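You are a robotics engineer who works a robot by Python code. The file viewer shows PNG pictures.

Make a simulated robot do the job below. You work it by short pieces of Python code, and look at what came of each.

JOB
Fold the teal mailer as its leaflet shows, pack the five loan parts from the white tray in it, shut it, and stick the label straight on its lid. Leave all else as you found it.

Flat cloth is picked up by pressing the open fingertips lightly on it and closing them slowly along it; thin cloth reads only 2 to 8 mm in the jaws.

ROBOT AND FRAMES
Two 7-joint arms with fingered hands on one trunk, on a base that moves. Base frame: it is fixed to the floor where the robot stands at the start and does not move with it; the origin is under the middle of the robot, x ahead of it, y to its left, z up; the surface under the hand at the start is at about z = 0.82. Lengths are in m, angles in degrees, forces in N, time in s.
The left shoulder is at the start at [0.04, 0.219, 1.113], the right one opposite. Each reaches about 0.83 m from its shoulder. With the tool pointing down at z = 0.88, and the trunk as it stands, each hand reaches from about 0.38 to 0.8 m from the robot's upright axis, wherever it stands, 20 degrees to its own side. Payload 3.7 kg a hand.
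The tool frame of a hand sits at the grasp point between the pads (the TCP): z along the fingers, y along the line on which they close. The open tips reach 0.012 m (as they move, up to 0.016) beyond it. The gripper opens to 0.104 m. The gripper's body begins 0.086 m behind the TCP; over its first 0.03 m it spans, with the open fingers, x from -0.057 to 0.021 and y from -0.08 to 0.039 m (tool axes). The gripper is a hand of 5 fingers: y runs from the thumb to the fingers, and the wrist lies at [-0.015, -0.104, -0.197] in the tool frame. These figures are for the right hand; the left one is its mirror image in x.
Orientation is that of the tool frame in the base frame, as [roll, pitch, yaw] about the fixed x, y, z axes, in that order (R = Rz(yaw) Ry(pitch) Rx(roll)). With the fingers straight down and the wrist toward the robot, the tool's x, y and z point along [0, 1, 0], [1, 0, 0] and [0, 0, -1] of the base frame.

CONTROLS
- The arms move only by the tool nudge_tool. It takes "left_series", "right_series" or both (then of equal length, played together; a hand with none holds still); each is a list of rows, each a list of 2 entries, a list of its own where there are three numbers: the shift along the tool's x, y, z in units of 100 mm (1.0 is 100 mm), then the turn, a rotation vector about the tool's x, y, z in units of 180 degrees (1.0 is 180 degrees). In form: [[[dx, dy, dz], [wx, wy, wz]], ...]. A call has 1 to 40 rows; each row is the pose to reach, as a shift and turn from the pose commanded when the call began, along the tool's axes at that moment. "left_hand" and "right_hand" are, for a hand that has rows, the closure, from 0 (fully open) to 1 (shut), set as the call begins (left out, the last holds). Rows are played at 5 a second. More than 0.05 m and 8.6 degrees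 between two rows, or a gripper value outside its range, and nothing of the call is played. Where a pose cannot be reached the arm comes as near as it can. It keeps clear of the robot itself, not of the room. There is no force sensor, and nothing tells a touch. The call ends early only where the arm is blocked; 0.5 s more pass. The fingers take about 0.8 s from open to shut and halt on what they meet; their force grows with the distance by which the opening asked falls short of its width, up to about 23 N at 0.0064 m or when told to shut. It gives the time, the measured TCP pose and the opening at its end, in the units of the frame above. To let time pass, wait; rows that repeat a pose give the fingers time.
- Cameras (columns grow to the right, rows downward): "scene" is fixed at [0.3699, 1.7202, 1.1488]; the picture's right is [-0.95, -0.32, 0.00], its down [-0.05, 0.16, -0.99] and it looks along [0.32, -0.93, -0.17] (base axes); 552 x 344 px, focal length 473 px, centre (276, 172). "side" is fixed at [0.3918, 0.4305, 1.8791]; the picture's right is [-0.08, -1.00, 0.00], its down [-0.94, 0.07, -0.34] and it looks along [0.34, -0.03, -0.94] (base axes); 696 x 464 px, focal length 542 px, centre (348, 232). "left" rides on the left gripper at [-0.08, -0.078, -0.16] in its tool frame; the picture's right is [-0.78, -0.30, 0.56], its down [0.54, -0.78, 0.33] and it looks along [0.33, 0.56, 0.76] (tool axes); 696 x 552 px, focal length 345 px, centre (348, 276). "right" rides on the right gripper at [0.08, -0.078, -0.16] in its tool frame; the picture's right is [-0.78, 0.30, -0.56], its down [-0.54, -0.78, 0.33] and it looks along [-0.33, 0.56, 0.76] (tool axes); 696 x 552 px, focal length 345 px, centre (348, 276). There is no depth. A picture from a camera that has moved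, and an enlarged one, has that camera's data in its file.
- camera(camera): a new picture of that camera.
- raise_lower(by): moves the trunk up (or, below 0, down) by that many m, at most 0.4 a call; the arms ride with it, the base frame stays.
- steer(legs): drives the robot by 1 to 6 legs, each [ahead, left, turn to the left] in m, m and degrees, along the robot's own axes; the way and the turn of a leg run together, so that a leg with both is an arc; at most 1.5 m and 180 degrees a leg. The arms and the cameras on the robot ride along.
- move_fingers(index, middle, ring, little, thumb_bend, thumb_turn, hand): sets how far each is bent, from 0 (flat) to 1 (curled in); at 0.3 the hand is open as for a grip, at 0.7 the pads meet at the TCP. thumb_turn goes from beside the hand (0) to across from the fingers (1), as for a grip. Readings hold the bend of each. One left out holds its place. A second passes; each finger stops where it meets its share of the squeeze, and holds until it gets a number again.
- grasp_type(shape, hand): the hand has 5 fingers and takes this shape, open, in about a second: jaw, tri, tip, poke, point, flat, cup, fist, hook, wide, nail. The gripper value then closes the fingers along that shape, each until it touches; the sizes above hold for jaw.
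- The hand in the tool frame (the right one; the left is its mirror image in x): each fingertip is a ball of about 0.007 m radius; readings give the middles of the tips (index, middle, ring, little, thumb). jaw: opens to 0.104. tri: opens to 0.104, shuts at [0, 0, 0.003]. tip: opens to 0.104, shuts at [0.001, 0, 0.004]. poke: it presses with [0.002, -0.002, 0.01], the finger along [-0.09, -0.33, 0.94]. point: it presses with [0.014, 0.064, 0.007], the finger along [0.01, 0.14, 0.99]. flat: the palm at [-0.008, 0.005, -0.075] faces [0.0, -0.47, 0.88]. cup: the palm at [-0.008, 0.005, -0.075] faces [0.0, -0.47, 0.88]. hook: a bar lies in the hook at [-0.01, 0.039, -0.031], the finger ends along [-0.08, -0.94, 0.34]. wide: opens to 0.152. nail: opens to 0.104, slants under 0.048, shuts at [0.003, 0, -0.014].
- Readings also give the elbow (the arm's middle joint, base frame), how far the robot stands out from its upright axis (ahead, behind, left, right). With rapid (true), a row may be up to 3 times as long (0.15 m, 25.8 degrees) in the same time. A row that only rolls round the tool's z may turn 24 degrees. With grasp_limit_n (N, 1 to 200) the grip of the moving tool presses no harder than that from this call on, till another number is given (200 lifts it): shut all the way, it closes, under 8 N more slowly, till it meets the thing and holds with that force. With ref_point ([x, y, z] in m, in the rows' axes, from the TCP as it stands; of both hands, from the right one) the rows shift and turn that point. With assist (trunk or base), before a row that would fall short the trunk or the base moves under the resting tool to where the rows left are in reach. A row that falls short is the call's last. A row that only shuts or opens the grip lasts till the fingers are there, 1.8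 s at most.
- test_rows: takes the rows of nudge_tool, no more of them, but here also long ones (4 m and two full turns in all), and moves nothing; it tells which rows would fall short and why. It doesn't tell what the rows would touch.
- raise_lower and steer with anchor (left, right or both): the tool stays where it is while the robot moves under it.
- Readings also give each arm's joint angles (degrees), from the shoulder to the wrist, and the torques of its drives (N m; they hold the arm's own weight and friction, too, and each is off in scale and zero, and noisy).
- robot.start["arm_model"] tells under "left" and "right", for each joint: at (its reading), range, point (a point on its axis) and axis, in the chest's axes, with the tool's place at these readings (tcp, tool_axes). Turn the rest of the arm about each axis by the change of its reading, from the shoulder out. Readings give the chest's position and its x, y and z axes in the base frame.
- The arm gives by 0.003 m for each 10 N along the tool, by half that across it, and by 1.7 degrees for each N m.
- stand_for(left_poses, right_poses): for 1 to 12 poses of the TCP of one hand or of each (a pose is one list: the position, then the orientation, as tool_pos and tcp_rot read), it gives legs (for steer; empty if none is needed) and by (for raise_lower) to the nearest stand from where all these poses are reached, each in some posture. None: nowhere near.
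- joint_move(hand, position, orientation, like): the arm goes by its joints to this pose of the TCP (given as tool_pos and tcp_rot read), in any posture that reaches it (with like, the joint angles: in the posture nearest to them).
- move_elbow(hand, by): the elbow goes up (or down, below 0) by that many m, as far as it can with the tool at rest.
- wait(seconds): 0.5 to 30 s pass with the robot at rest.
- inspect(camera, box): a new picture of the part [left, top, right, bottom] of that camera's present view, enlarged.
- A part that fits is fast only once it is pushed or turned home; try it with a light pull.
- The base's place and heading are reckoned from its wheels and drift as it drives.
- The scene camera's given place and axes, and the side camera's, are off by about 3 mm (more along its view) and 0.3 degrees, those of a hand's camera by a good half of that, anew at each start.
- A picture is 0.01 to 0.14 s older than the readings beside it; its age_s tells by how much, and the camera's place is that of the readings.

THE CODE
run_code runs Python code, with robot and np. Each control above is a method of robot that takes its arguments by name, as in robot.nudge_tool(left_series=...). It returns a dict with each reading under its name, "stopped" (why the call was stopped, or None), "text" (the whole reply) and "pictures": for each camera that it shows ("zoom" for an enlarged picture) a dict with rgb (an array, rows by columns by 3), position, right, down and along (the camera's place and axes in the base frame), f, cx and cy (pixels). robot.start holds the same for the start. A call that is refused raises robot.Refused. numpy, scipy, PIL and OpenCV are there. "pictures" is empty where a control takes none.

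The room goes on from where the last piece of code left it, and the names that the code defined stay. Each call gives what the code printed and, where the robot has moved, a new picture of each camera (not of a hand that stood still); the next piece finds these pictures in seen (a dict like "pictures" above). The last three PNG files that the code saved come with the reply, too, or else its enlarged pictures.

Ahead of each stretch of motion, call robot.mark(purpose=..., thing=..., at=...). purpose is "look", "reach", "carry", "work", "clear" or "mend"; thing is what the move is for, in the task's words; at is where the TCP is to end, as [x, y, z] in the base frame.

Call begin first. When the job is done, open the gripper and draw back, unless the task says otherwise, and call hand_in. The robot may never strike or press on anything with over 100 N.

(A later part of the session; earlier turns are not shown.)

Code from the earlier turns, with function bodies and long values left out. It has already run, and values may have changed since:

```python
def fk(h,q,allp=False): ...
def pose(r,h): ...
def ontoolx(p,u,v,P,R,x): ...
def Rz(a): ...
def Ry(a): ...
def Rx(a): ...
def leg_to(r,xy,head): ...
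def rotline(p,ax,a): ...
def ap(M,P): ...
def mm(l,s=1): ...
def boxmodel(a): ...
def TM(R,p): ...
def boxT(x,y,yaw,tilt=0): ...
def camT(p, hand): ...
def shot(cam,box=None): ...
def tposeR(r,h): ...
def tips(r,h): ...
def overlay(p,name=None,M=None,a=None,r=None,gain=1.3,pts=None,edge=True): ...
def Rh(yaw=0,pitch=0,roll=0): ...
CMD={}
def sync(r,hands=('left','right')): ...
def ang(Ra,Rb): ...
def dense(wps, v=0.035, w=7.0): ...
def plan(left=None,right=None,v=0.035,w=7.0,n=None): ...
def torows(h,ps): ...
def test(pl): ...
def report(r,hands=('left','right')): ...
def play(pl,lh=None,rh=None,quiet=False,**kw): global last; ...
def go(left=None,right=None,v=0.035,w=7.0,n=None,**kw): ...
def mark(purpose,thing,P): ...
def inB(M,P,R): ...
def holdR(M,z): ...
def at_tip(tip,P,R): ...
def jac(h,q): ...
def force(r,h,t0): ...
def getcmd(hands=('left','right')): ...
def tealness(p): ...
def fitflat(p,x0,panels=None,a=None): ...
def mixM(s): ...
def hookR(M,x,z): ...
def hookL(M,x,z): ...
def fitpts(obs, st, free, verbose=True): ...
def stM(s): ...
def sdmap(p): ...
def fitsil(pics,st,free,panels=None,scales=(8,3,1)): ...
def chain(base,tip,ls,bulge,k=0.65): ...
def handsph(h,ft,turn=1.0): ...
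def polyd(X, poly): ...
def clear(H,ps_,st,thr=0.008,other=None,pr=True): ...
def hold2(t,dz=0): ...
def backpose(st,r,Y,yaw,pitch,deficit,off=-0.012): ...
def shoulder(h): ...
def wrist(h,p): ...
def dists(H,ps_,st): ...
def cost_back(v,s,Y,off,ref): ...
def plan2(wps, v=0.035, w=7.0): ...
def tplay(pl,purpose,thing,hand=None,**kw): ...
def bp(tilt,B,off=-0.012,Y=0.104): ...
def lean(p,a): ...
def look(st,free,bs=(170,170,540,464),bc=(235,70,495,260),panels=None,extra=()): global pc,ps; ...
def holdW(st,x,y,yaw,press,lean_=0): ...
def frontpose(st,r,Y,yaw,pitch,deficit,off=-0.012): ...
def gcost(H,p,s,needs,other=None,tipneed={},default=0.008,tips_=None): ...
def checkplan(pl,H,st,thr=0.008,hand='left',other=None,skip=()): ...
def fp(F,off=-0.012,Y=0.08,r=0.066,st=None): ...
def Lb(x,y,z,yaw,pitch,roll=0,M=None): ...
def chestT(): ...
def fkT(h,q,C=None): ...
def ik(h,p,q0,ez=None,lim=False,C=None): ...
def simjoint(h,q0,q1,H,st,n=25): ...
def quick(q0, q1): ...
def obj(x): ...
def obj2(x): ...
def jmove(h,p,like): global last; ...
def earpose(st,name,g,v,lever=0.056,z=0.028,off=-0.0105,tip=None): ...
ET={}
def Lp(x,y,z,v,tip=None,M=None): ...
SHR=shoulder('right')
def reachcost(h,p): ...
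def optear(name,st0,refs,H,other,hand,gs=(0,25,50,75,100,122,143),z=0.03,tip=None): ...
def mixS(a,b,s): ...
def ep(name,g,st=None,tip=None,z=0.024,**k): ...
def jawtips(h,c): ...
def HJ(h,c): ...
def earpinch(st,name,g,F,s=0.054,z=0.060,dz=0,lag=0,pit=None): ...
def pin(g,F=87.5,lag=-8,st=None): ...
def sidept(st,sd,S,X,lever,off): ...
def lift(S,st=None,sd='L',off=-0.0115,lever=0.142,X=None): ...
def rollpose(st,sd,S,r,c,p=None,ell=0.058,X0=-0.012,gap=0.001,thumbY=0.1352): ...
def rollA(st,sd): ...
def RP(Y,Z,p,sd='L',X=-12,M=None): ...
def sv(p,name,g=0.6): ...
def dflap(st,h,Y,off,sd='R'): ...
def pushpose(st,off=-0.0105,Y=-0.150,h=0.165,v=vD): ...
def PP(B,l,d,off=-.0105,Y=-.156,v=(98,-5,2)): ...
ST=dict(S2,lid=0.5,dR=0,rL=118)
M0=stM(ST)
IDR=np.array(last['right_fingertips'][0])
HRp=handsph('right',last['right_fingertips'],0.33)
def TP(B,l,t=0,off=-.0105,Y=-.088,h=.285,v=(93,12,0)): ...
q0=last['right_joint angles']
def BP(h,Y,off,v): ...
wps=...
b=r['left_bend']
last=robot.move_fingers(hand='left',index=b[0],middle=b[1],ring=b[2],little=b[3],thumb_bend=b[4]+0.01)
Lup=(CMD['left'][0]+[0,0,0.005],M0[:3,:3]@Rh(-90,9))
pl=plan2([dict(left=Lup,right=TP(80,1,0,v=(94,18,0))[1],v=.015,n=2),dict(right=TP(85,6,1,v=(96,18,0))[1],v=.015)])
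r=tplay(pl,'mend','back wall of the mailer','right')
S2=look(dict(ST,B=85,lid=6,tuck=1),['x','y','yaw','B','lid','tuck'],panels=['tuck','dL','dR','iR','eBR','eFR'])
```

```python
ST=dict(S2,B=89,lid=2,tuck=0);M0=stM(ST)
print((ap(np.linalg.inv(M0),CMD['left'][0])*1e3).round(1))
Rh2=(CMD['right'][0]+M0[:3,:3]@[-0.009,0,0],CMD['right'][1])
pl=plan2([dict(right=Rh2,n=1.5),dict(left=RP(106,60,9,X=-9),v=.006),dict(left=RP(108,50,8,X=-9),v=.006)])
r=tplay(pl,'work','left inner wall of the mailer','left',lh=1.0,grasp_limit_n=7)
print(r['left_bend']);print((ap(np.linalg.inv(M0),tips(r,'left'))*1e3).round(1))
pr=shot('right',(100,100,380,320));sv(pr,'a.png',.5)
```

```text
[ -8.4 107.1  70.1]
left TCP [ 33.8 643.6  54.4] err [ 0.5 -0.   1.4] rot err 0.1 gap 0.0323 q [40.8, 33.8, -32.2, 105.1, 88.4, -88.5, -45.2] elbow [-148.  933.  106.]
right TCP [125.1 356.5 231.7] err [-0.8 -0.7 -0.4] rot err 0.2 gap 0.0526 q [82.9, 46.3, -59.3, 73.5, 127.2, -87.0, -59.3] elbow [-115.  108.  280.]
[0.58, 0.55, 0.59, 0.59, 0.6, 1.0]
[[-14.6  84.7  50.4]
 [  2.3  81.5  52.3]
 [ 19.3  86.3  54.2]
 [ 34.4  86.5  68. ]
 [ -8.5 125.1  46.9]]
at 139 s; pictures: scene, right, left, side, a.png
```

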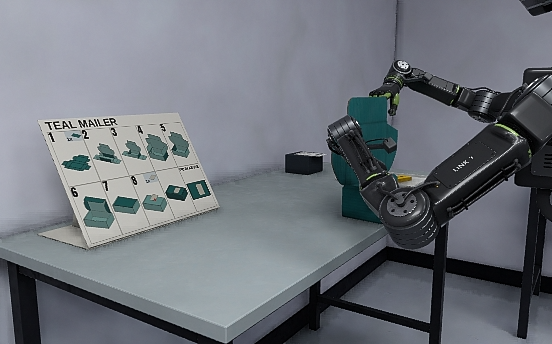

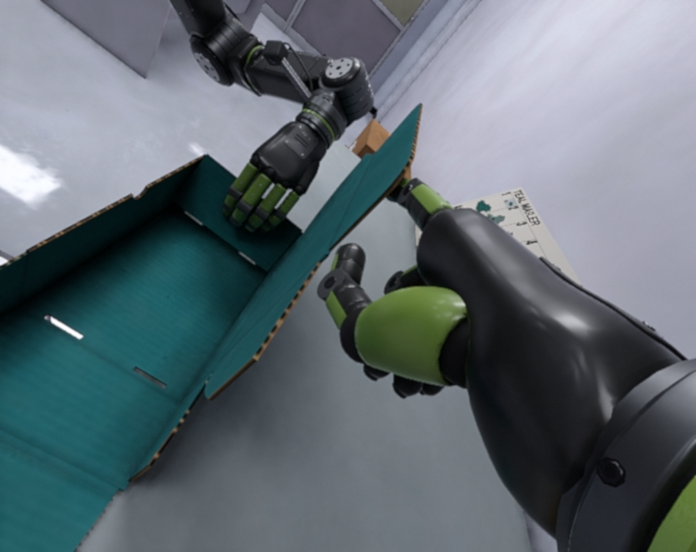

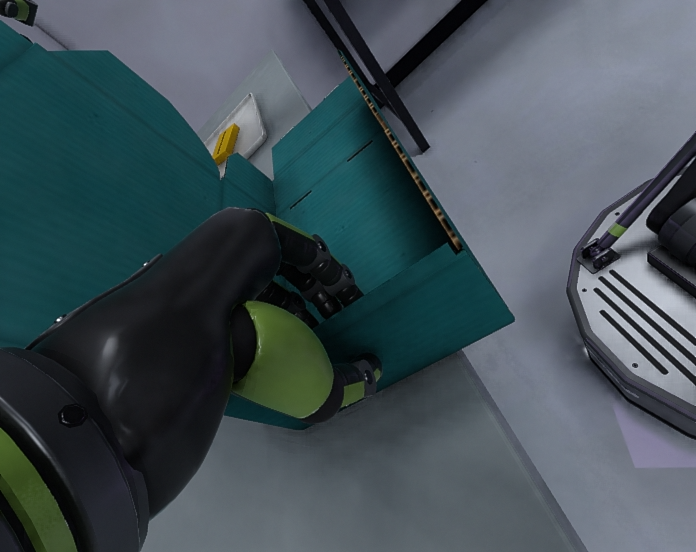

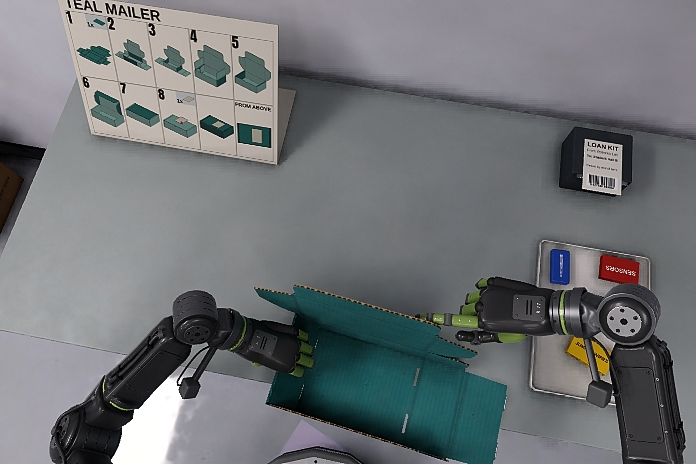

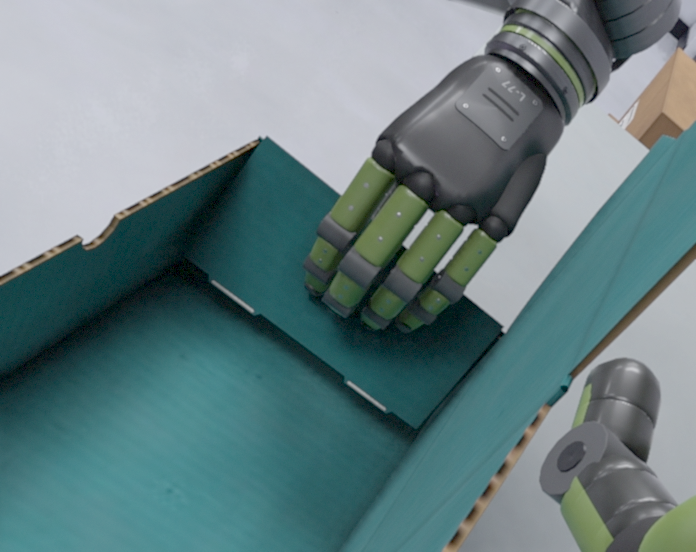

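```python
pl=plan2([dict(left=RP(113,41,4,X=-9),v=.006),dict(left=RP(117,33,0,X=-9),v=.006)])
r=tplay(pl,'work','left inner wall of the mailer','left')
print(r['left_bend']);print((ap(np.linalg.inv(M0),tips(r,'left'))*1e3).round(1))
pl=plan2([dict(left=RP(119,32,0,X=-9),n=2)])
r=tplay(pl,'work','left inner wall of the mailer','left',lh=1.0,grasp_limit_n=200)
print(r['left_bend']);print((ap(np.linalg.inv(M0),tips(r,'left'))*1e3).round(1))
pr=shot('right',(150,140,330,290));sv(pr,'c.png',.5)
S2=look(dict(ST,y=ST['y']-.004,rL=180),['x','y','yaw','B','lid','tuck'],panels=['tuck','dL','dR','iR','eBR','eFR'])
```

```text
left TCP [ 34.  652.2  37.1] err [-0.2 -0.4  1.1] rot err 0.2 gap 0.0239 q [43.0, 33.8, -36.7, 105.8, 82.8, -91.0, -42.8] elbow [-140.  933.  111.]
[0.63, 0.6, 0.61, 0.63, 0.63, 1.0]
[[-14.7  99.5  30.7]
 [  1.1  96.8  31.2]
 [ 18.7  98.4  34.5]
 [ 34.1  98.7  46.7]
 [ -9.4 127.3  32.5]]
left TCP [ 34.4 655.8  34.7] err [ 0.1  1.3 -0.3] rot err 0.2 gap 0.0182 q [42.8, 34.1, -36.5, 105.4, 83.0, -91.0, -43.5] elbow [-142.  936.  111.]
[0.65, 0.64, 0.64, 0.65, 0.65, 1.0]
[[-14.6 105.   28.5]
 [  1.8 104.7  29.4]
 [ 19.  104.1  32.6]
 [ 32.8 103.9  43.4]
 [ -9.3 126.2  32.1]]
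{'x': 0.03, 'y': 0.5309, 'yaw': -6.1, 'B': 88.9, 'lid': 1.4, 'tuck': -1.1} inliers 175
at 142 s; pictures: scene, left, side, c.png, a.png, b.png
```

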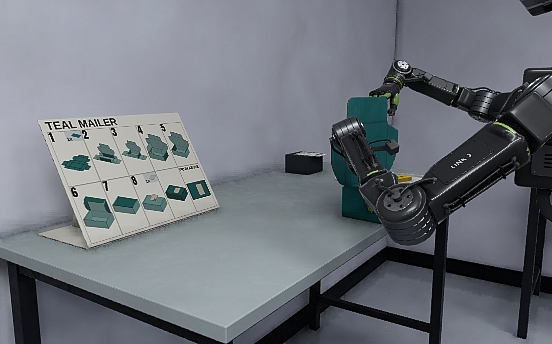

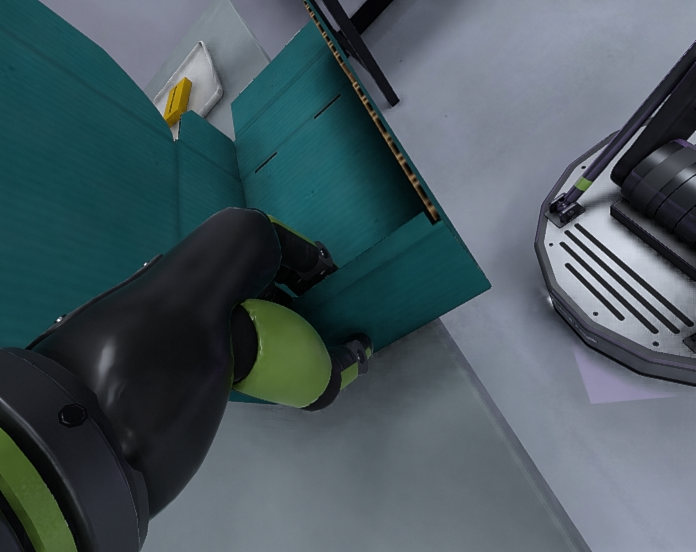

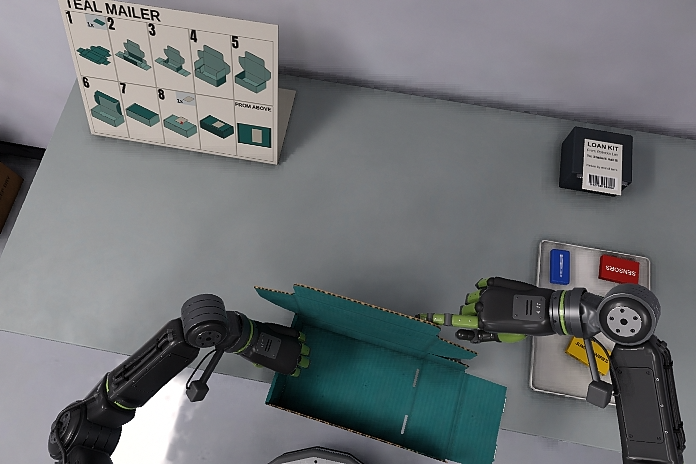

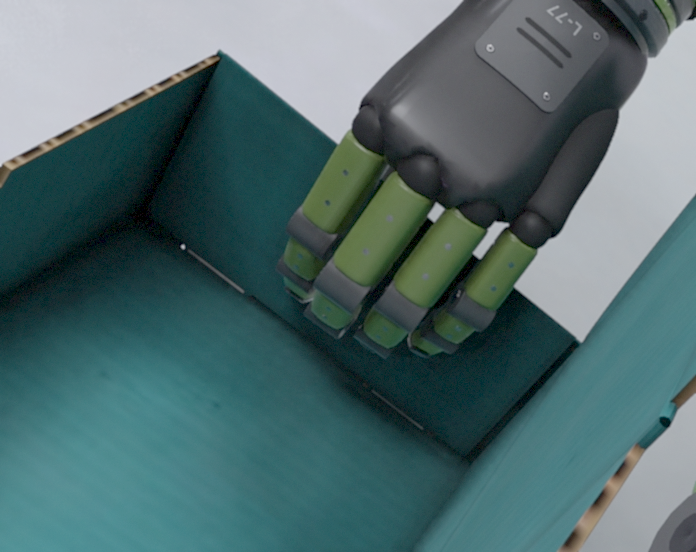

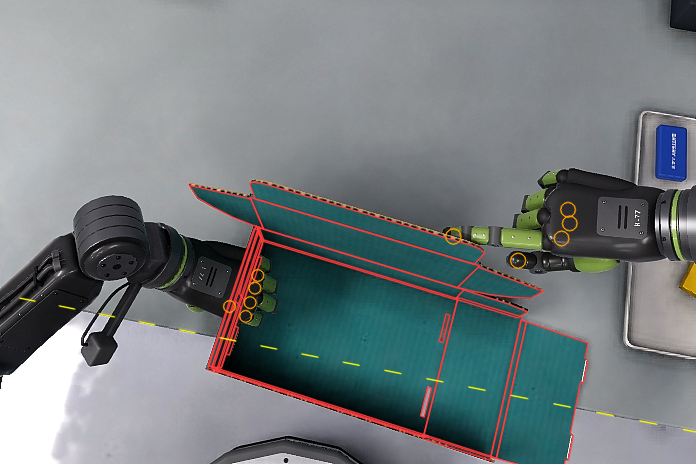

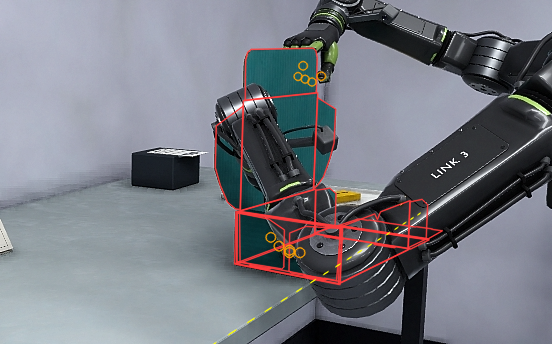

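```python
ST=dict(S2,lid=0.5,tuck=0,B=88.9);M0=stM(ST)
pr=shot('right',(180,190,280,270));sv(pr,'a.png',.45);overlay(pr,'b.png',M0,ST,None,2.5)
```

```text
at 142 s; pictures: a.png, b.png
```

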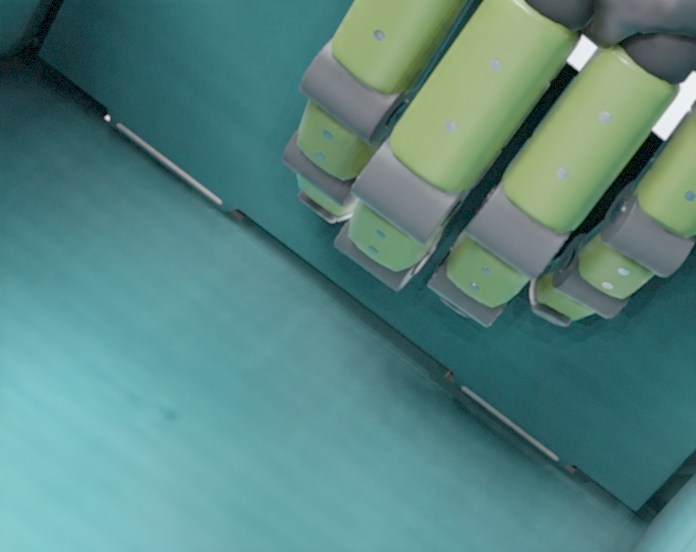

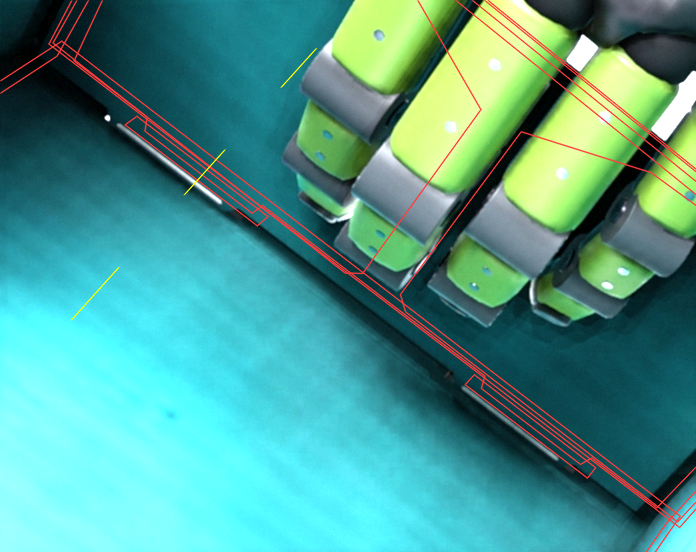

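```python
print(last['right_fingertips'],last['right_bend'])
IDR=np.array([0.0118,0.096,-0.0245]);HRp=handsph('right',last['right_fingertips'],0.2)
ST=dict(ST,B=86,lid=0.5,rL=180,eBL=90);M0=stM(ST)
HL35=HJ('left',.35)
holdL=RP(48,4,0,X=-5)
print(clear(HL35,holdL,ST,0.015))
oth=(HL35,holdL)
ET['eBR']=optear('eBR',ST,lambda g:np.array([np.interp(g,[0,143],[99,80]),-4,np.interp(g,[0,50],[8,1])]),HRp,oth,'right',z=0.024,tip=IDR)
ET['eFR']=optear('eFR',dict(ST,eBR=90),lambda g:np.array([np.interp(g,[0,143],[70,84]),-4,0]),HRp,oth,'right',z=0.024,tip=IDR)
```

```text
[[0.012, 0.0959, -0.0245], [-0.0093, -0.0128, -0.0277], [-0.0238, -0.0168, -0.0335], [-0.0355, -0.012, -0.0367], [0.0206, 0.0297, -0.0265]] [0.0, 0.85, 0.85, 0.84, 0.98, 0.84]
[('floor', 'idxT', -7.0), ('eFL', 'th1', 14.9), ('iL', 'th1', 11.4), ('table', 'midT', -4.3)]
eBR 0 [100.  -5.   9.] 0.0 [('eBR', 'idxT', 0.3)]
eBR 25 [98. -5.  7.] 0.2 [('eBR', 'idxT', 0.4)]
eBR 50 [95. -4.  4.] 0.3 [('eBR', 'idxT', 0.5)]
eBR 75 [92. -4.  2.] 0.2 [('eBR', 'idxT', 0.6)]
eBR 100 [89. -4.  2.] 0.2 [('eBR', 'idxT', 0.6)]
eBR 122 [86. -4.  1.] 0.2 [('eBR', 'idxT', 0.7)]
eBR 143 [81. -2.  2.] 0.4 [('eBR', 'idxT', 0.7), ('dR', 'palm', 7.9)]
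eFR 0 [70. -4.  0.] 0.0 [('eFR', 'idxT', 0.7)]
eFR 25 [71. -4.  0.] 0.0 [('eFR', 'idxT', 0.7)]
eFR 50 [73. -4.  0.] 0.1 [('eFR', 'idxT', 0.7)]
eFR 75 [75. -4.  0.] 0.1 [('eFR', 'idxT', 0.6)]
eFR 100 [77. -4.  0.] 0.1 [('eFR', 'idxT', 0.5)]
eFR 122 [80. -4.  0.] 0.1 [('eFR', 'idxT', 0.4)]
eFR 143 [82. -4.  0.] 0.1 [('eFR', 'idxT', 0.4)]
at 142 s; pictures: none, as the robot has not moved
```

```python
def trayclear(pl,H,hand='right',top=0.035):
    m=1
    for p in pl[hand]:
        W=H[1]@p[1].T+p[0];d=np.maximum(np.maximum(np.array([0.077,-0.02,-1])-W,W-np.array([0.38,0.198,top])),0);m=min(m,(np.linalg.norm(d,axis=1)-H[2]).min())
    return round(m*1e3,1)
def Rp(x,y,z,v): return Lp(x,y,z,v,tip=IDR)
wps=[dict(left=RP(119,33,0,X=-9),right=Rp(112,-105,282,(96,16,0)),n=2,v=.02),
     dict(left=RP(112,72,0,X=-8),right=Rp(124,-170,255,(96,8,2)),v=.04),
     dict(left=RP(88,102,0,X=-7),right=Rp(122,-186,190,(98,0,4)),v=.04),
     dict(left=RP(52,84,0,X=-5),right=Rp(116,-186,115,(99,-4,7)),v=.04),
     dict(left=RP(48,30,0,X=-5),right=Rp(110,-182,50,(100,-5,9)),v=.04),
     dict(left=holdL,right=ep('eBR',-8,tip=IDR),v=.015)]
pl=plan2(wps)
checkplan(pl,HL35,ST,0.005,'left',skip=('floor','table'));checkplan(pl,HRp,dict(ST,B=85),0.006,'right');print(trayclear(pl,HRp))
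r=tplay(pl,'reach','right back ear of the mailer','right',lh=0.35)
print(r['right_fingertips'],r['left_bend'])
pr=shot('right');sv(pr,'c.png',.55)
S2=look(dict(ST),['x','y','yaw','B','lid'],panels=['tuck','dL','dR','iR','eBR','eFR'])
```

```text
left rows 12
right (0, [('tuck', 'idx2', -5.7)])
right (1, [('tuck', 'idxT', -5.5)])
right (2, [('tuck', 'idxT', 4.4)])
right rows 12
28.7
!!! stopped in row 10 (left hand): the arm was blocked; the commanded pose is now the measured one clock: 144.5
left_tool_pos: [0.49, 0.4665, 0.9071]
left_tcp_rot: [-178.1, -1.2, -20.7]
left_finger_gap: 0.0698
left_shape: jaw
left_bend: [0.43, 0.43, 0.43, 0.44, 0.43, 1.0]
left_fingertips: [[-0.0065, 0.0423, 0.0037], [0.0109, 0.0418, 0.0042], [0.0274, 0.042, 0.0007], [0.0438, 0.0437, -0.0135], [0.0005, -0.0424, 0.0031]]
left_joint angles: [53.2, 22.8, -42.3, 105.1, 79.0, -94.3, -30.8]
left_joint torques: [11.07, 2.04, 3.92, 3.2, 0.56, 0.4, -0.23]
left_elbow: [0.4475, 0.7911, 0.9539]
right_tool_pos: [0.5002, 0.1095, 0.8943]
right_tcp_rot: [-175.8, -7.7, 167.9]
right_finger_gap: 0.052
right_shape: fingers
right_bend: [0.0, 0.85, 0.85, 0.84, 0.97, 0.84]
right_fingertips: [[0.0115, 0.096, -0.0247], [-0.0093, -0.0128, -0.0277], [-0.0238, -0.0168, -0.0335], [-0.0355, -0.012, -0.0367], [0.0206, 0.0297, -0.0265]]
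right_joint angles: [78.7, 44.4, -71.3, 56.6, 111.0, -96.3, -77.6]
right_joint torques: [15.41, 1.28, 5.79, -0.69, 0.86, -0.03, -0.19]
right_elbow: [0.2338, 0.0616, 1.0766]
left joints allow a turn about the tool's z of: [150.0, -180.0]
right joints allow a turn about the tool's z of: [250.0, -30.0]
trunk travel left (down, up): [-0.356, 0.115]
robot x, y, heading: [0.0824, 0.5474, -15.5]
stands out: [0.617, 0.371, 0.402, 0.5]
chest position: [0.0823, 0.5451, 1.1176]
chest axes: [[0.9632, -0.2688, -0.0016], [0.2688, 0.9632, 0.0014], [0.0011, -0.0017, 1.0]]
stopped in row 10 (left hand): the arm was blocked; the commanded pose is now the measured one
left TCP [ 33.9 577.6  87.1] err [ 3.8 -1.5 80.1] rot err 2.3 gap 0.0698 q [53.2, 22.8, -42.3, 105.1, 79.0, -94.3, -30.8] elbow [-91. 880. 134.]
right TCP [136.4 235.5  74.3] err [ 11.5 -11.3  66.9] rot err 1.6 gap 0.052 q [78.7, 44.4, -71.3, 56.6, 111.0, -96.3, -77.6] elbow [-109.  120.  257.]
Traceback (most recent call last):
  File "code94", line 15, in <module>
    r=tplay(pl,'reach','right back ear of the mailer','right',lh=0.35)
  File "code35", line 24, in tplay
    mark(purpose,thing,pl[hand or list(pl)[0]][-1][0]);return play(pl,**kw)
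                                                              ~~~~^^^^^^^^^
  File "code17", line 57, in play
    print('!!!',r['stopped'],r['text']);report(r);sync(r,pl.keys());raise RuntimeError('stopped')
                                                                    ^^^^^^^^^^^^^^^^^^^^^^^^^^^^^
RuntimeError: stopped
at 144 s; pictures: scene, right, left, side
```

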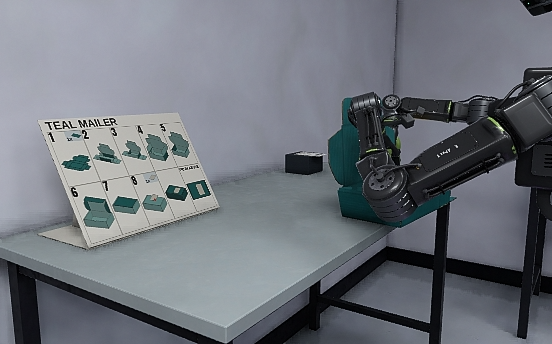

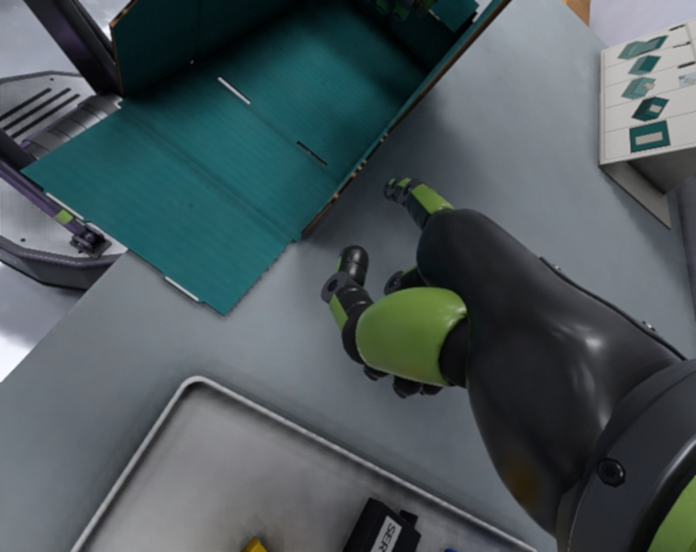

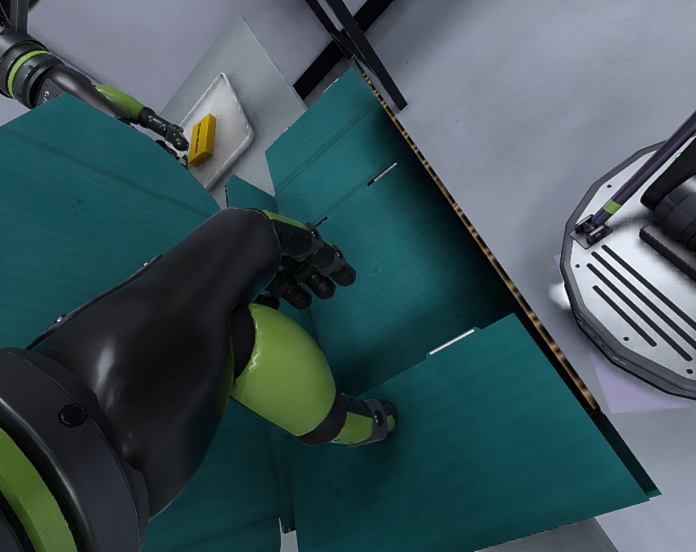

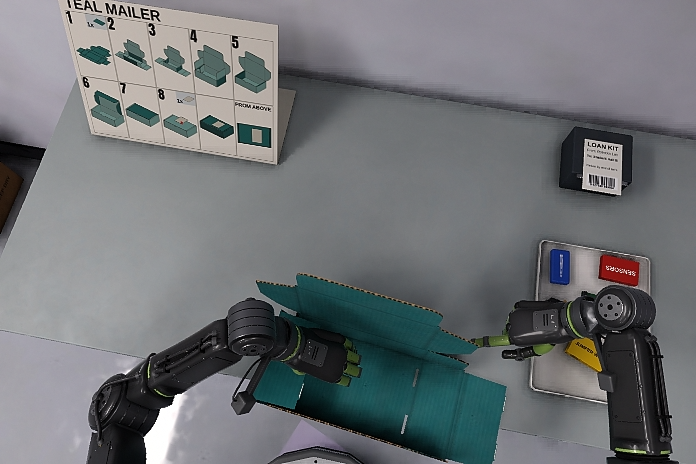

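```python
getcmd()
ps=shot('side',(225,270,405,430));sv(ps,'a.png')
pz=shot('side',(185,30,280,105));sv(pz,'b.png',.8)
pr=shot('right',(300,0,560,130));sv(pr,'c.png',.5)
print((ap(np.linalg.inv(M0),tips(last,'left'))*1e3).round(1))
```

```text
left aim-record [-0.2  1.6 -0.2] 0.74 deg res 0.0019
right aim-record [ 0.8  2.  -0.3] 0.32 deg res 0.0010
[[-7.2  4.7 78.9]
 [10.2  5.3 78.7]
 [26.7  5.1 82.6]
 [42.8  3.1 97.1]
 [-0.8 89.4 82.4]]
at 144 s; pictures: scene, side, a.png, b.png, c.png
```

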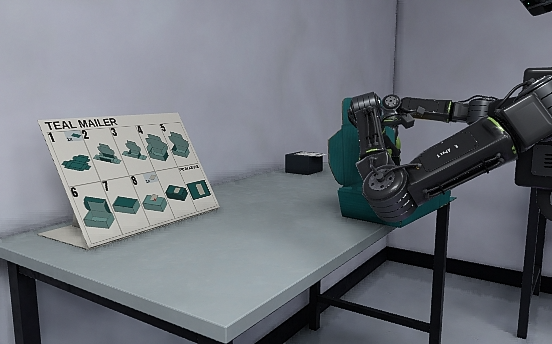

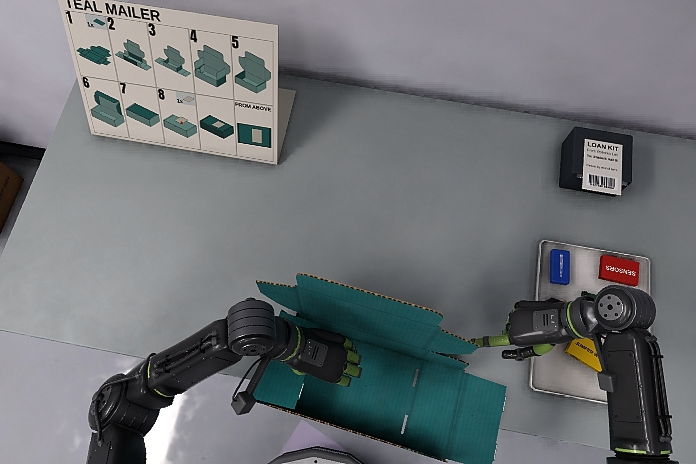

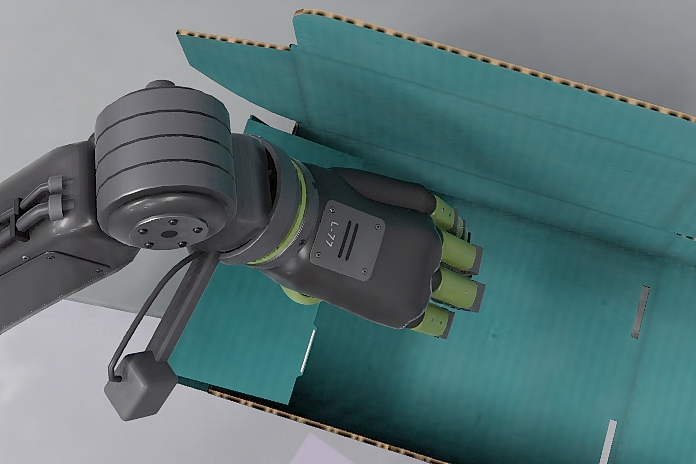

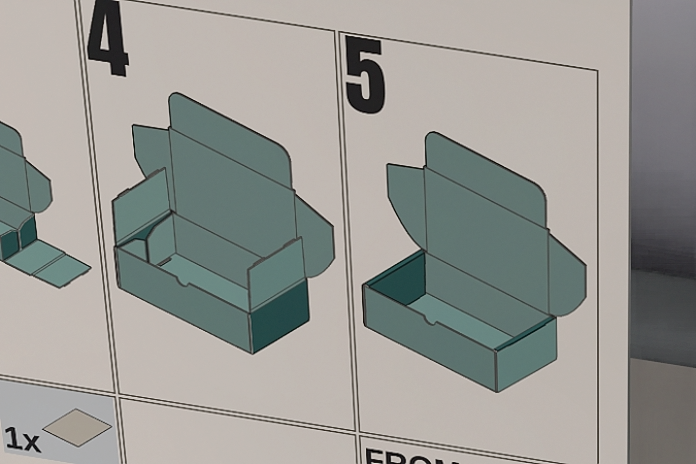

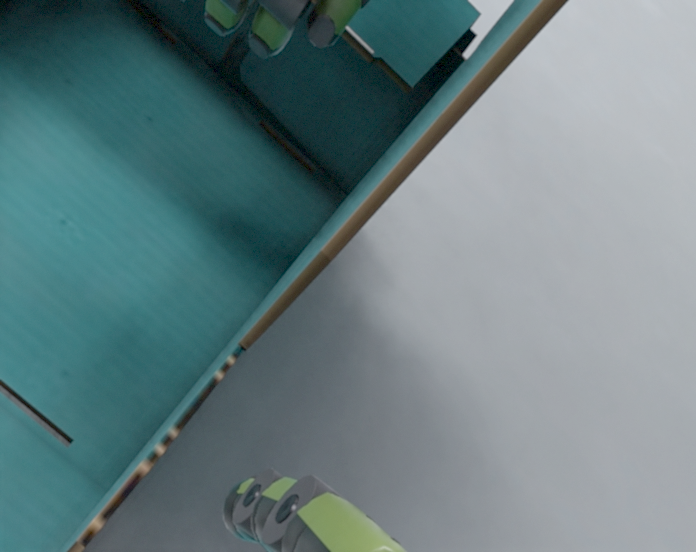

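```python
S2=look(dict(ST,SL=62,rL=118),['x','y','yaw','B','lid'],panels=['tuck','dL','dR','iR','eBR','eFR'])
pl_=shot('left');overlay(pl_,'c.png',stM(S2),S2,None,1.5)
```

```text
{'x': 0.0286, 'y': 0.5313, 'yaw': -5.6, 'B': 85.9, 'lid': 0.4} inliers 186
at 144 s; pictures: a.png, b.png, c.png
```

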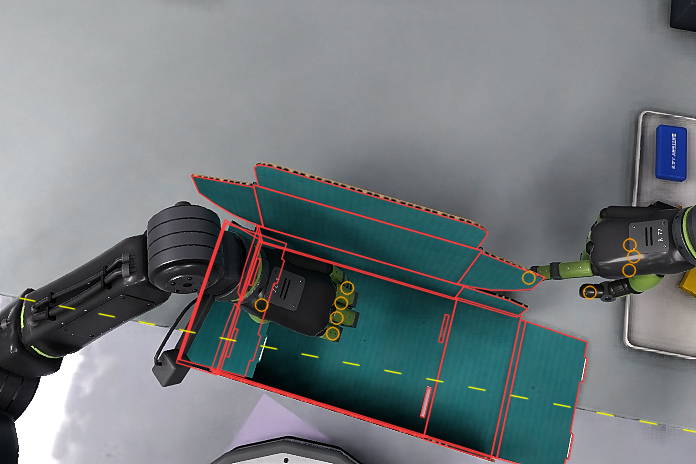

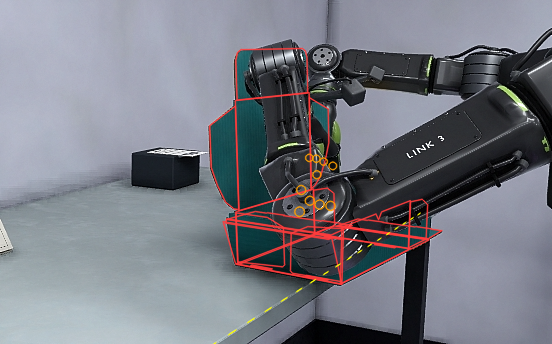

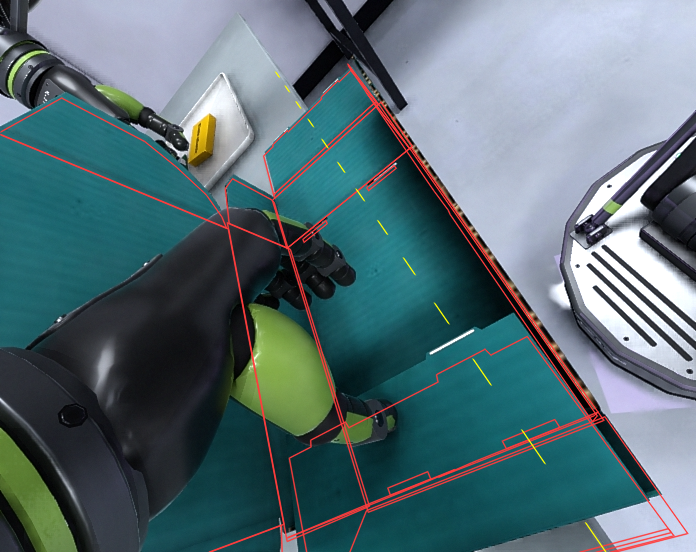

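```python
obs=[('SL',(-83,205),pl_,661,494),('iL',(-76,287,-3),pl_,514,313),('iL',(-79,211.5,-3),pl_,648,497),('iL',(-56,289,-3),pl_,473,329),('iL',(-31,289,-3),pl_,430,353)]
S3=fitpts(obs,dict(S2,SL=72,rL=110),['SL','rL'])
p1=shot('left',(580,390,696,530));sv(p1,'a.png',.5)
p2=shot('left',(400,280,540,390));sv(p2,'b.png',.6)
p3=shot('right',(420,0,500,60));sv(p3,'c.png',.5)
```

```text
{'SL': 71.3, 'rL': 114.7} res mm [0.1, 0.8, -1.0, 0.4, -1.3, -0.8, -0.5, 1.0, -0.4, 0.8]
at 144 s; pictures: a.png, b.png, c.png
```

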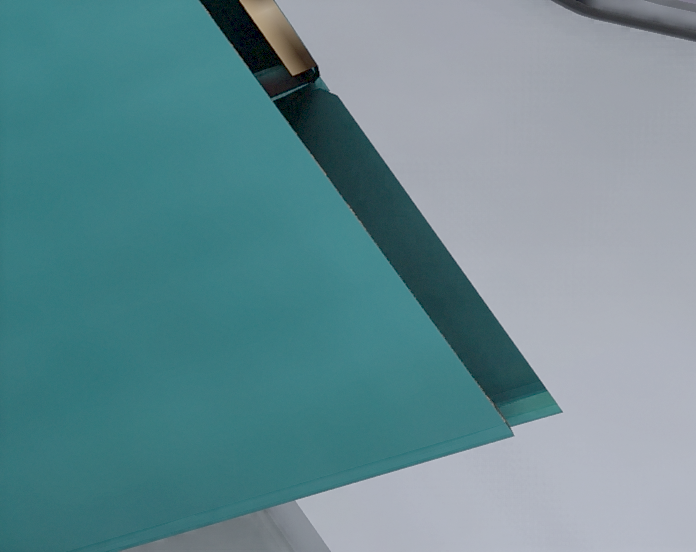

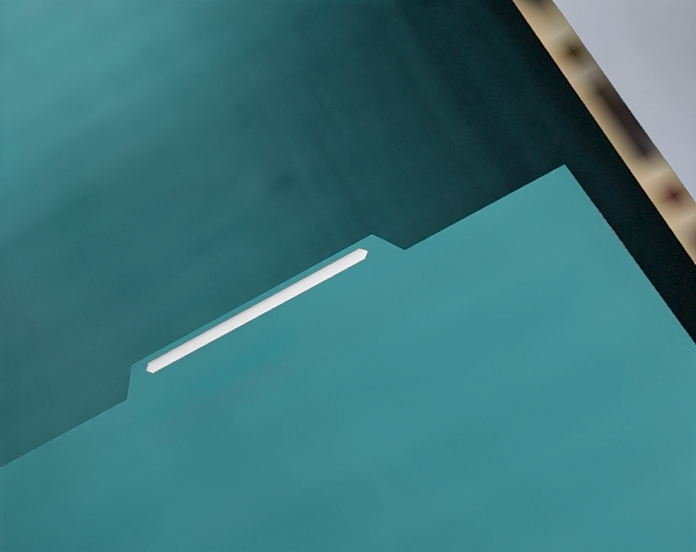

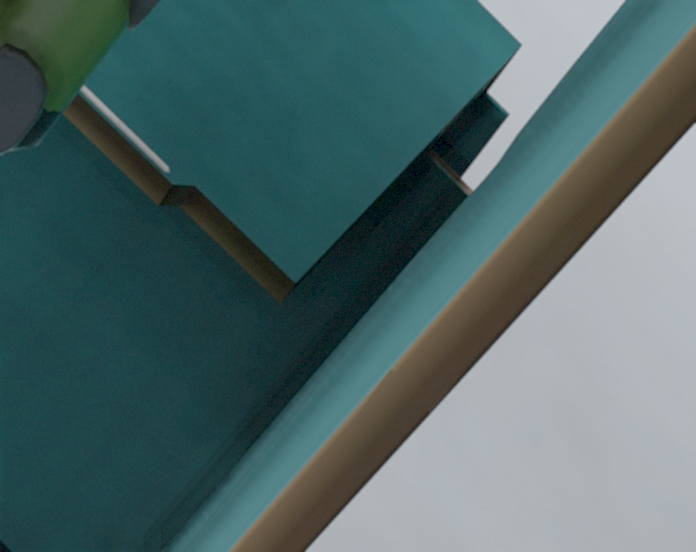

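```python
ST=dict(S3,eBL=90,eFL=90);M0=stM(ST)
HL1=HJ('left',1.0)
def hpose(v,press=0.0):
    R=M0[:3,:3]@Rh(*v[2:5]);W=HL1[1]@R.T;low=(W[:,2]-HL1[2]).min()
    return (ap(M0,[v[0]/1e3,v[1]/1e3,0])+[0,0,-low-press],R)
def hcl(v,H=HL1):
    p=hpose(v);o={}
    for rr in(60,75,90,105,120):
        D=dists(H,p,dict(ST,SR=90,rR=rr,eBR=90,eFR=90))
        for k in('iR','iL','front','back','lid','eFL','eBL'): o[k]=min(o.get(k,1),D[k].min())
    return {k:round(x*1e3,1) for k,x in o.items()}
for yaw in(-90,-70,-50,-25,0):
    best=None
    for X in(-10,0,10,20):
      for Y in range(-20,25,4):
        for p in(0,10):
            c=hcl([X,Y,yaw,p,0]);m=min(c['iR'],c['iL'],c['lid']-5,c['back'],c['front'])
            if best is None or m>best[0]: best=(m,X,Y,p,c)
    print(yaw,best)
```

```text
-90 (np.float64(15.8), -10, 12, 0, {'iR': np.float64(15.8), 'iL': np.float64(17.7), 'front': np.float64(51.0), 'back': np.float64(40.8), 'lid': np.float64(35.1), 'eFL': np.float64(61.2), 'eBL': np.float64(56.3)})
-70 (np.float64(18.9), 0, 12, 0, {'iR': np.float64(18.9), 'iL': np.float64(20.4), 'front': np.float64(51.8), 'back': np.float64(25.3), 'lid': np.float64(26.5), 'eFL': np.float64(57.2), 'eBL': np.float64(58.5)})
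-50 (np.float64(22.9), 0, 12, 0, {'iR': np.float64(23.7), 'iL': np.float64(23.9), 'front': np.float64(43.8), 'back': np.float64(25.6), 'lid': np.float64(27.9), 'eFL': np.float64(57.9), 'eBL': np.float64(60.5)})
-25 (np.float64(23.0), 0, 0, 10, {'iR': np.float64(23.0), 'iL': np.float64(23.4), 'front': np.float64(25.4), 'back': np.float64(37.1), 'lid': np.float64(44.4), 'eFL': np.float64(57.3), 'eBL': np.float64(70.3)})
0 (np.float64(20.9), -10, -4, 0, {'iR': np.float64(20.9), 'iL': np.float64(21.6), 'front': np.float64(26.2), 'back': np.float64(44.1), 'lid': np.float64(53.7), 'eFL': np.float64(73.7), 'eBL': np.float64(71.4)})
at 144 s; pictures: none, as the robot has not moved
```

```python
holdL=hpose([0,12,-90,0,0],0.0065)
wps=[dict(left=RP(30,90,0,X=-3),right=Rp(113,-184,70,(100,-5,8)),n=2),
     dict(left=RP(12,74,0,X=0),right=Rp(110,-182,50,(100,-5,9)),n=2),
     dict(left=RP(12,22,0,X=0),right=Rp(106,-181,32,(100,-5,9)),v=.03),
     dict(left=holdL,right=ep('eBR',-8,tip=IDR),v=.012)]
pl=plan2(wps)
checkplan(pl,HL1,ST,0.008,'left',skip=('floor','table'));checkplan(pl,HRp,ST,0.006,'right')
r=tplay(pl,'reach','floor of the mailer','left',lh=1.0)
print(r['left_bend'],(ap(np.linalg.inv(M0),tips(r,'left'))*1e3).round(1))
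pr=shot('right');overlay(pr,'c.png',M0,ST,None,1.5)
S2=look(dict(ST),['x','y','yaw','B','lid'],panels=['tuck','dL','dR','iR','eBR','eFR'])
```

```text
left rows 9
right rows 9
left TCP [ 32.1 536.8  16.4] err [ 2.4 -6.4  8.9] rot err 0.9 gap 0.0036 q [46.1, 19.7, -47.2, 100.4, 72.7, -85.0, -35.7] elbow [-109.  858.  100.]
right TCP [125.1 246.2   7. ] err [-0.8 -1.8 -0.4] rot err 0.2 gap 0.052 q [72.5, 44.2, -73.9, 58.9, 109.9, -89.6, -79.4] elbow [-115.  118.  231.]
[0.64, 0.7, 0.7, 0.7, 0.66, 1.0] [[-2.5 -4.7  7.5]
 [13.4 -1.5  9.3]
 [30.8 -0.3 13.1]
 [45.7 -2.8 25.6]
 [ 3.6 20.1  9.4]]
{'x': 0.0293, 'y': 0.5314, 'yaw': -5.6, 'B': 85.3, 'lid': -0.1} inliers 183
at 147 s; pictures: scene, right, left, side, c.png, a.png, b.png
```

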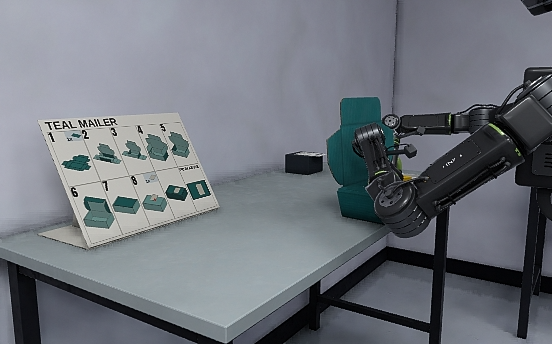

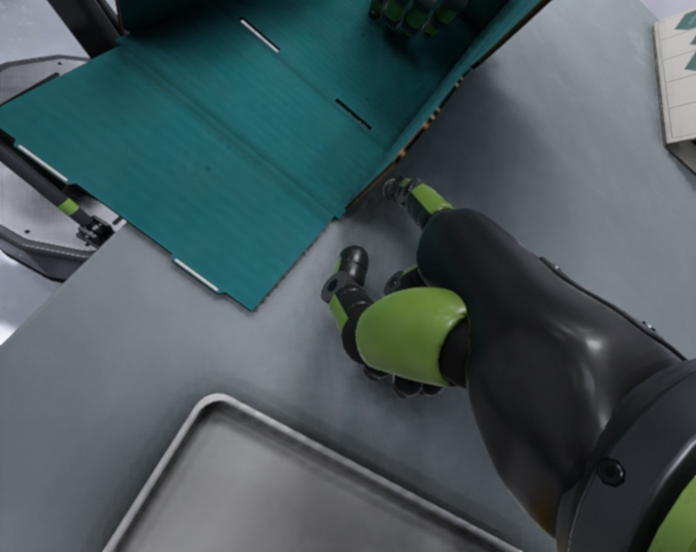

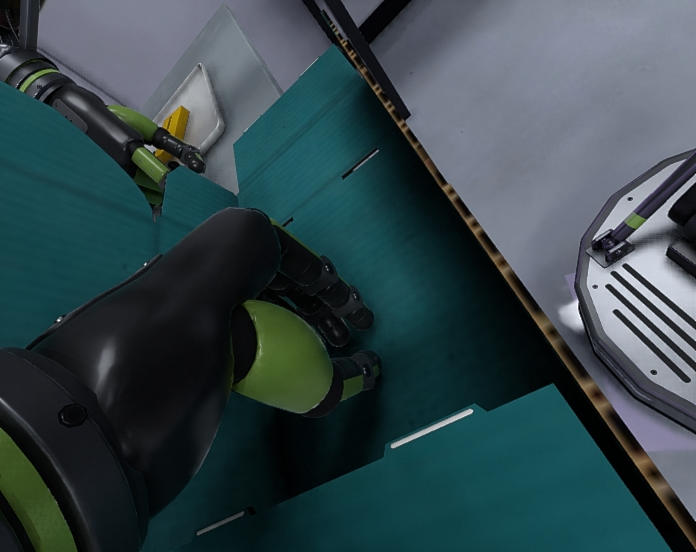

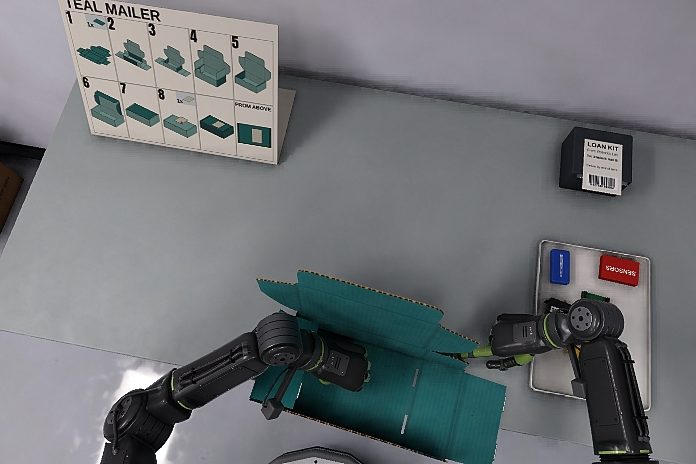

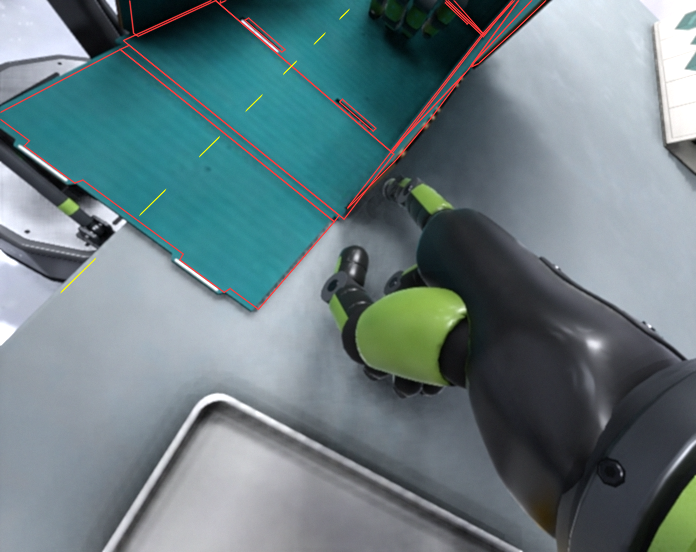

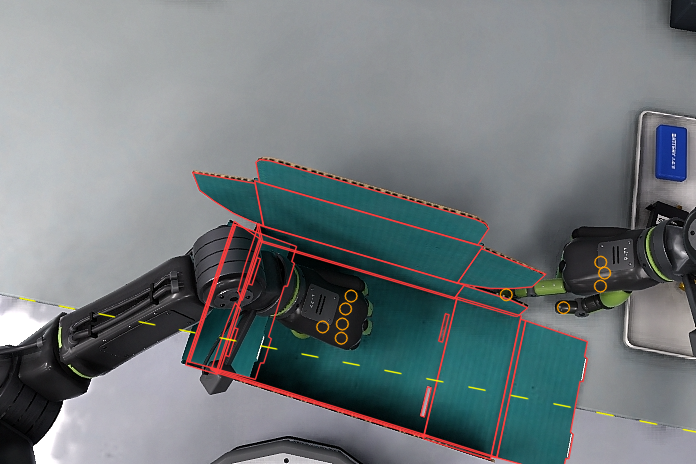

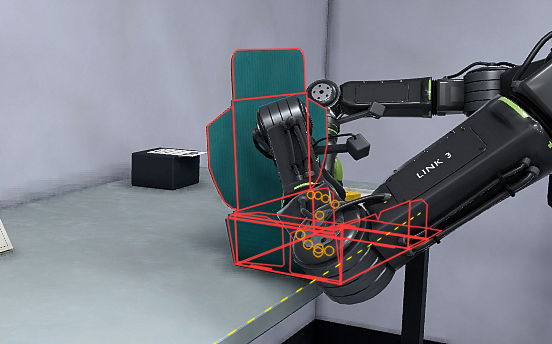

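```python
getcmd();report(last);print(last['left_joint torques'],last['chest position'])
ST=dict(S2);M0=stM(ST)
Le=(CMD['left'][0]+[0,0,0.002],CMD['left'][1])
wps=[dict(left=Le,right=ep('eBR',10,tip=IDR),v=.012)]+[dict(right=ep('eBR',g,tip=IDR),v=.018) for g in(35,60,85,110,126,139)]
pl=plan2(wps)
print(clear(HRp,pl['right'][-1],dict(ST,eBR=139),0.01,(HL1,Le)))
r=tplay(pl,'work','right back ear of the mailer','right')
pr=shot('right');overlay(pr,'c.png',M0,dict(ST,eBR=139),None,1.5)
```

```text
left aim-record [ 0.1 -0.3  0.4] 0.05 deg res 0.0011
right aim-record [-0.1 -0.1  0. ] 0.02 deg res 0.0011
left TCP [ 32.1 536.8  16.4] err [ 2.3 -6.1  8.5] rot err 0.8 gap 0.0036 q [46.1, 19.7, -47.2, 100.4, 72.7, -85.0, -35.7] elbow [-109.  858.  100.]
right TCP [125.1 246.2   7. ] err [-0.6 -1.7 -0.4] rot err 0.2 gap 0.052 q [72.5, 44.2, -73.9, 58.9, 109.9, -89.6, -79.4] elbow [-115.  118.  231.]
[6.69, 5.3, 0.91, 1.2, -0.88, -1.44, -0.54] [0.0823, 0.5449, 1.1191]
[('eBR', 'idxT', 0.7), ('dR', 'palm', 8.8)]
left TCP [ 31.3 541.1  13. ] err [ 1.5 -1.8  3.1] rot err 0.1 gap 0.0001 q [46.0, 19.8, -47.4, 100.2, 72.3, -85.2, -35.9] elbow [-111.  858.   98.]
right TCP [ 47.  344.6   7.1] err [-1.2  0.1 -0.8] rot err 0.4 gap 0.0517 q [63.6, 59.4, -72.9, 103.5, 99.6, -60.5, -40.7] elbow [-188.   66.  227.]
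at 150 s; pictures: scene, right, left, side, c.png
```

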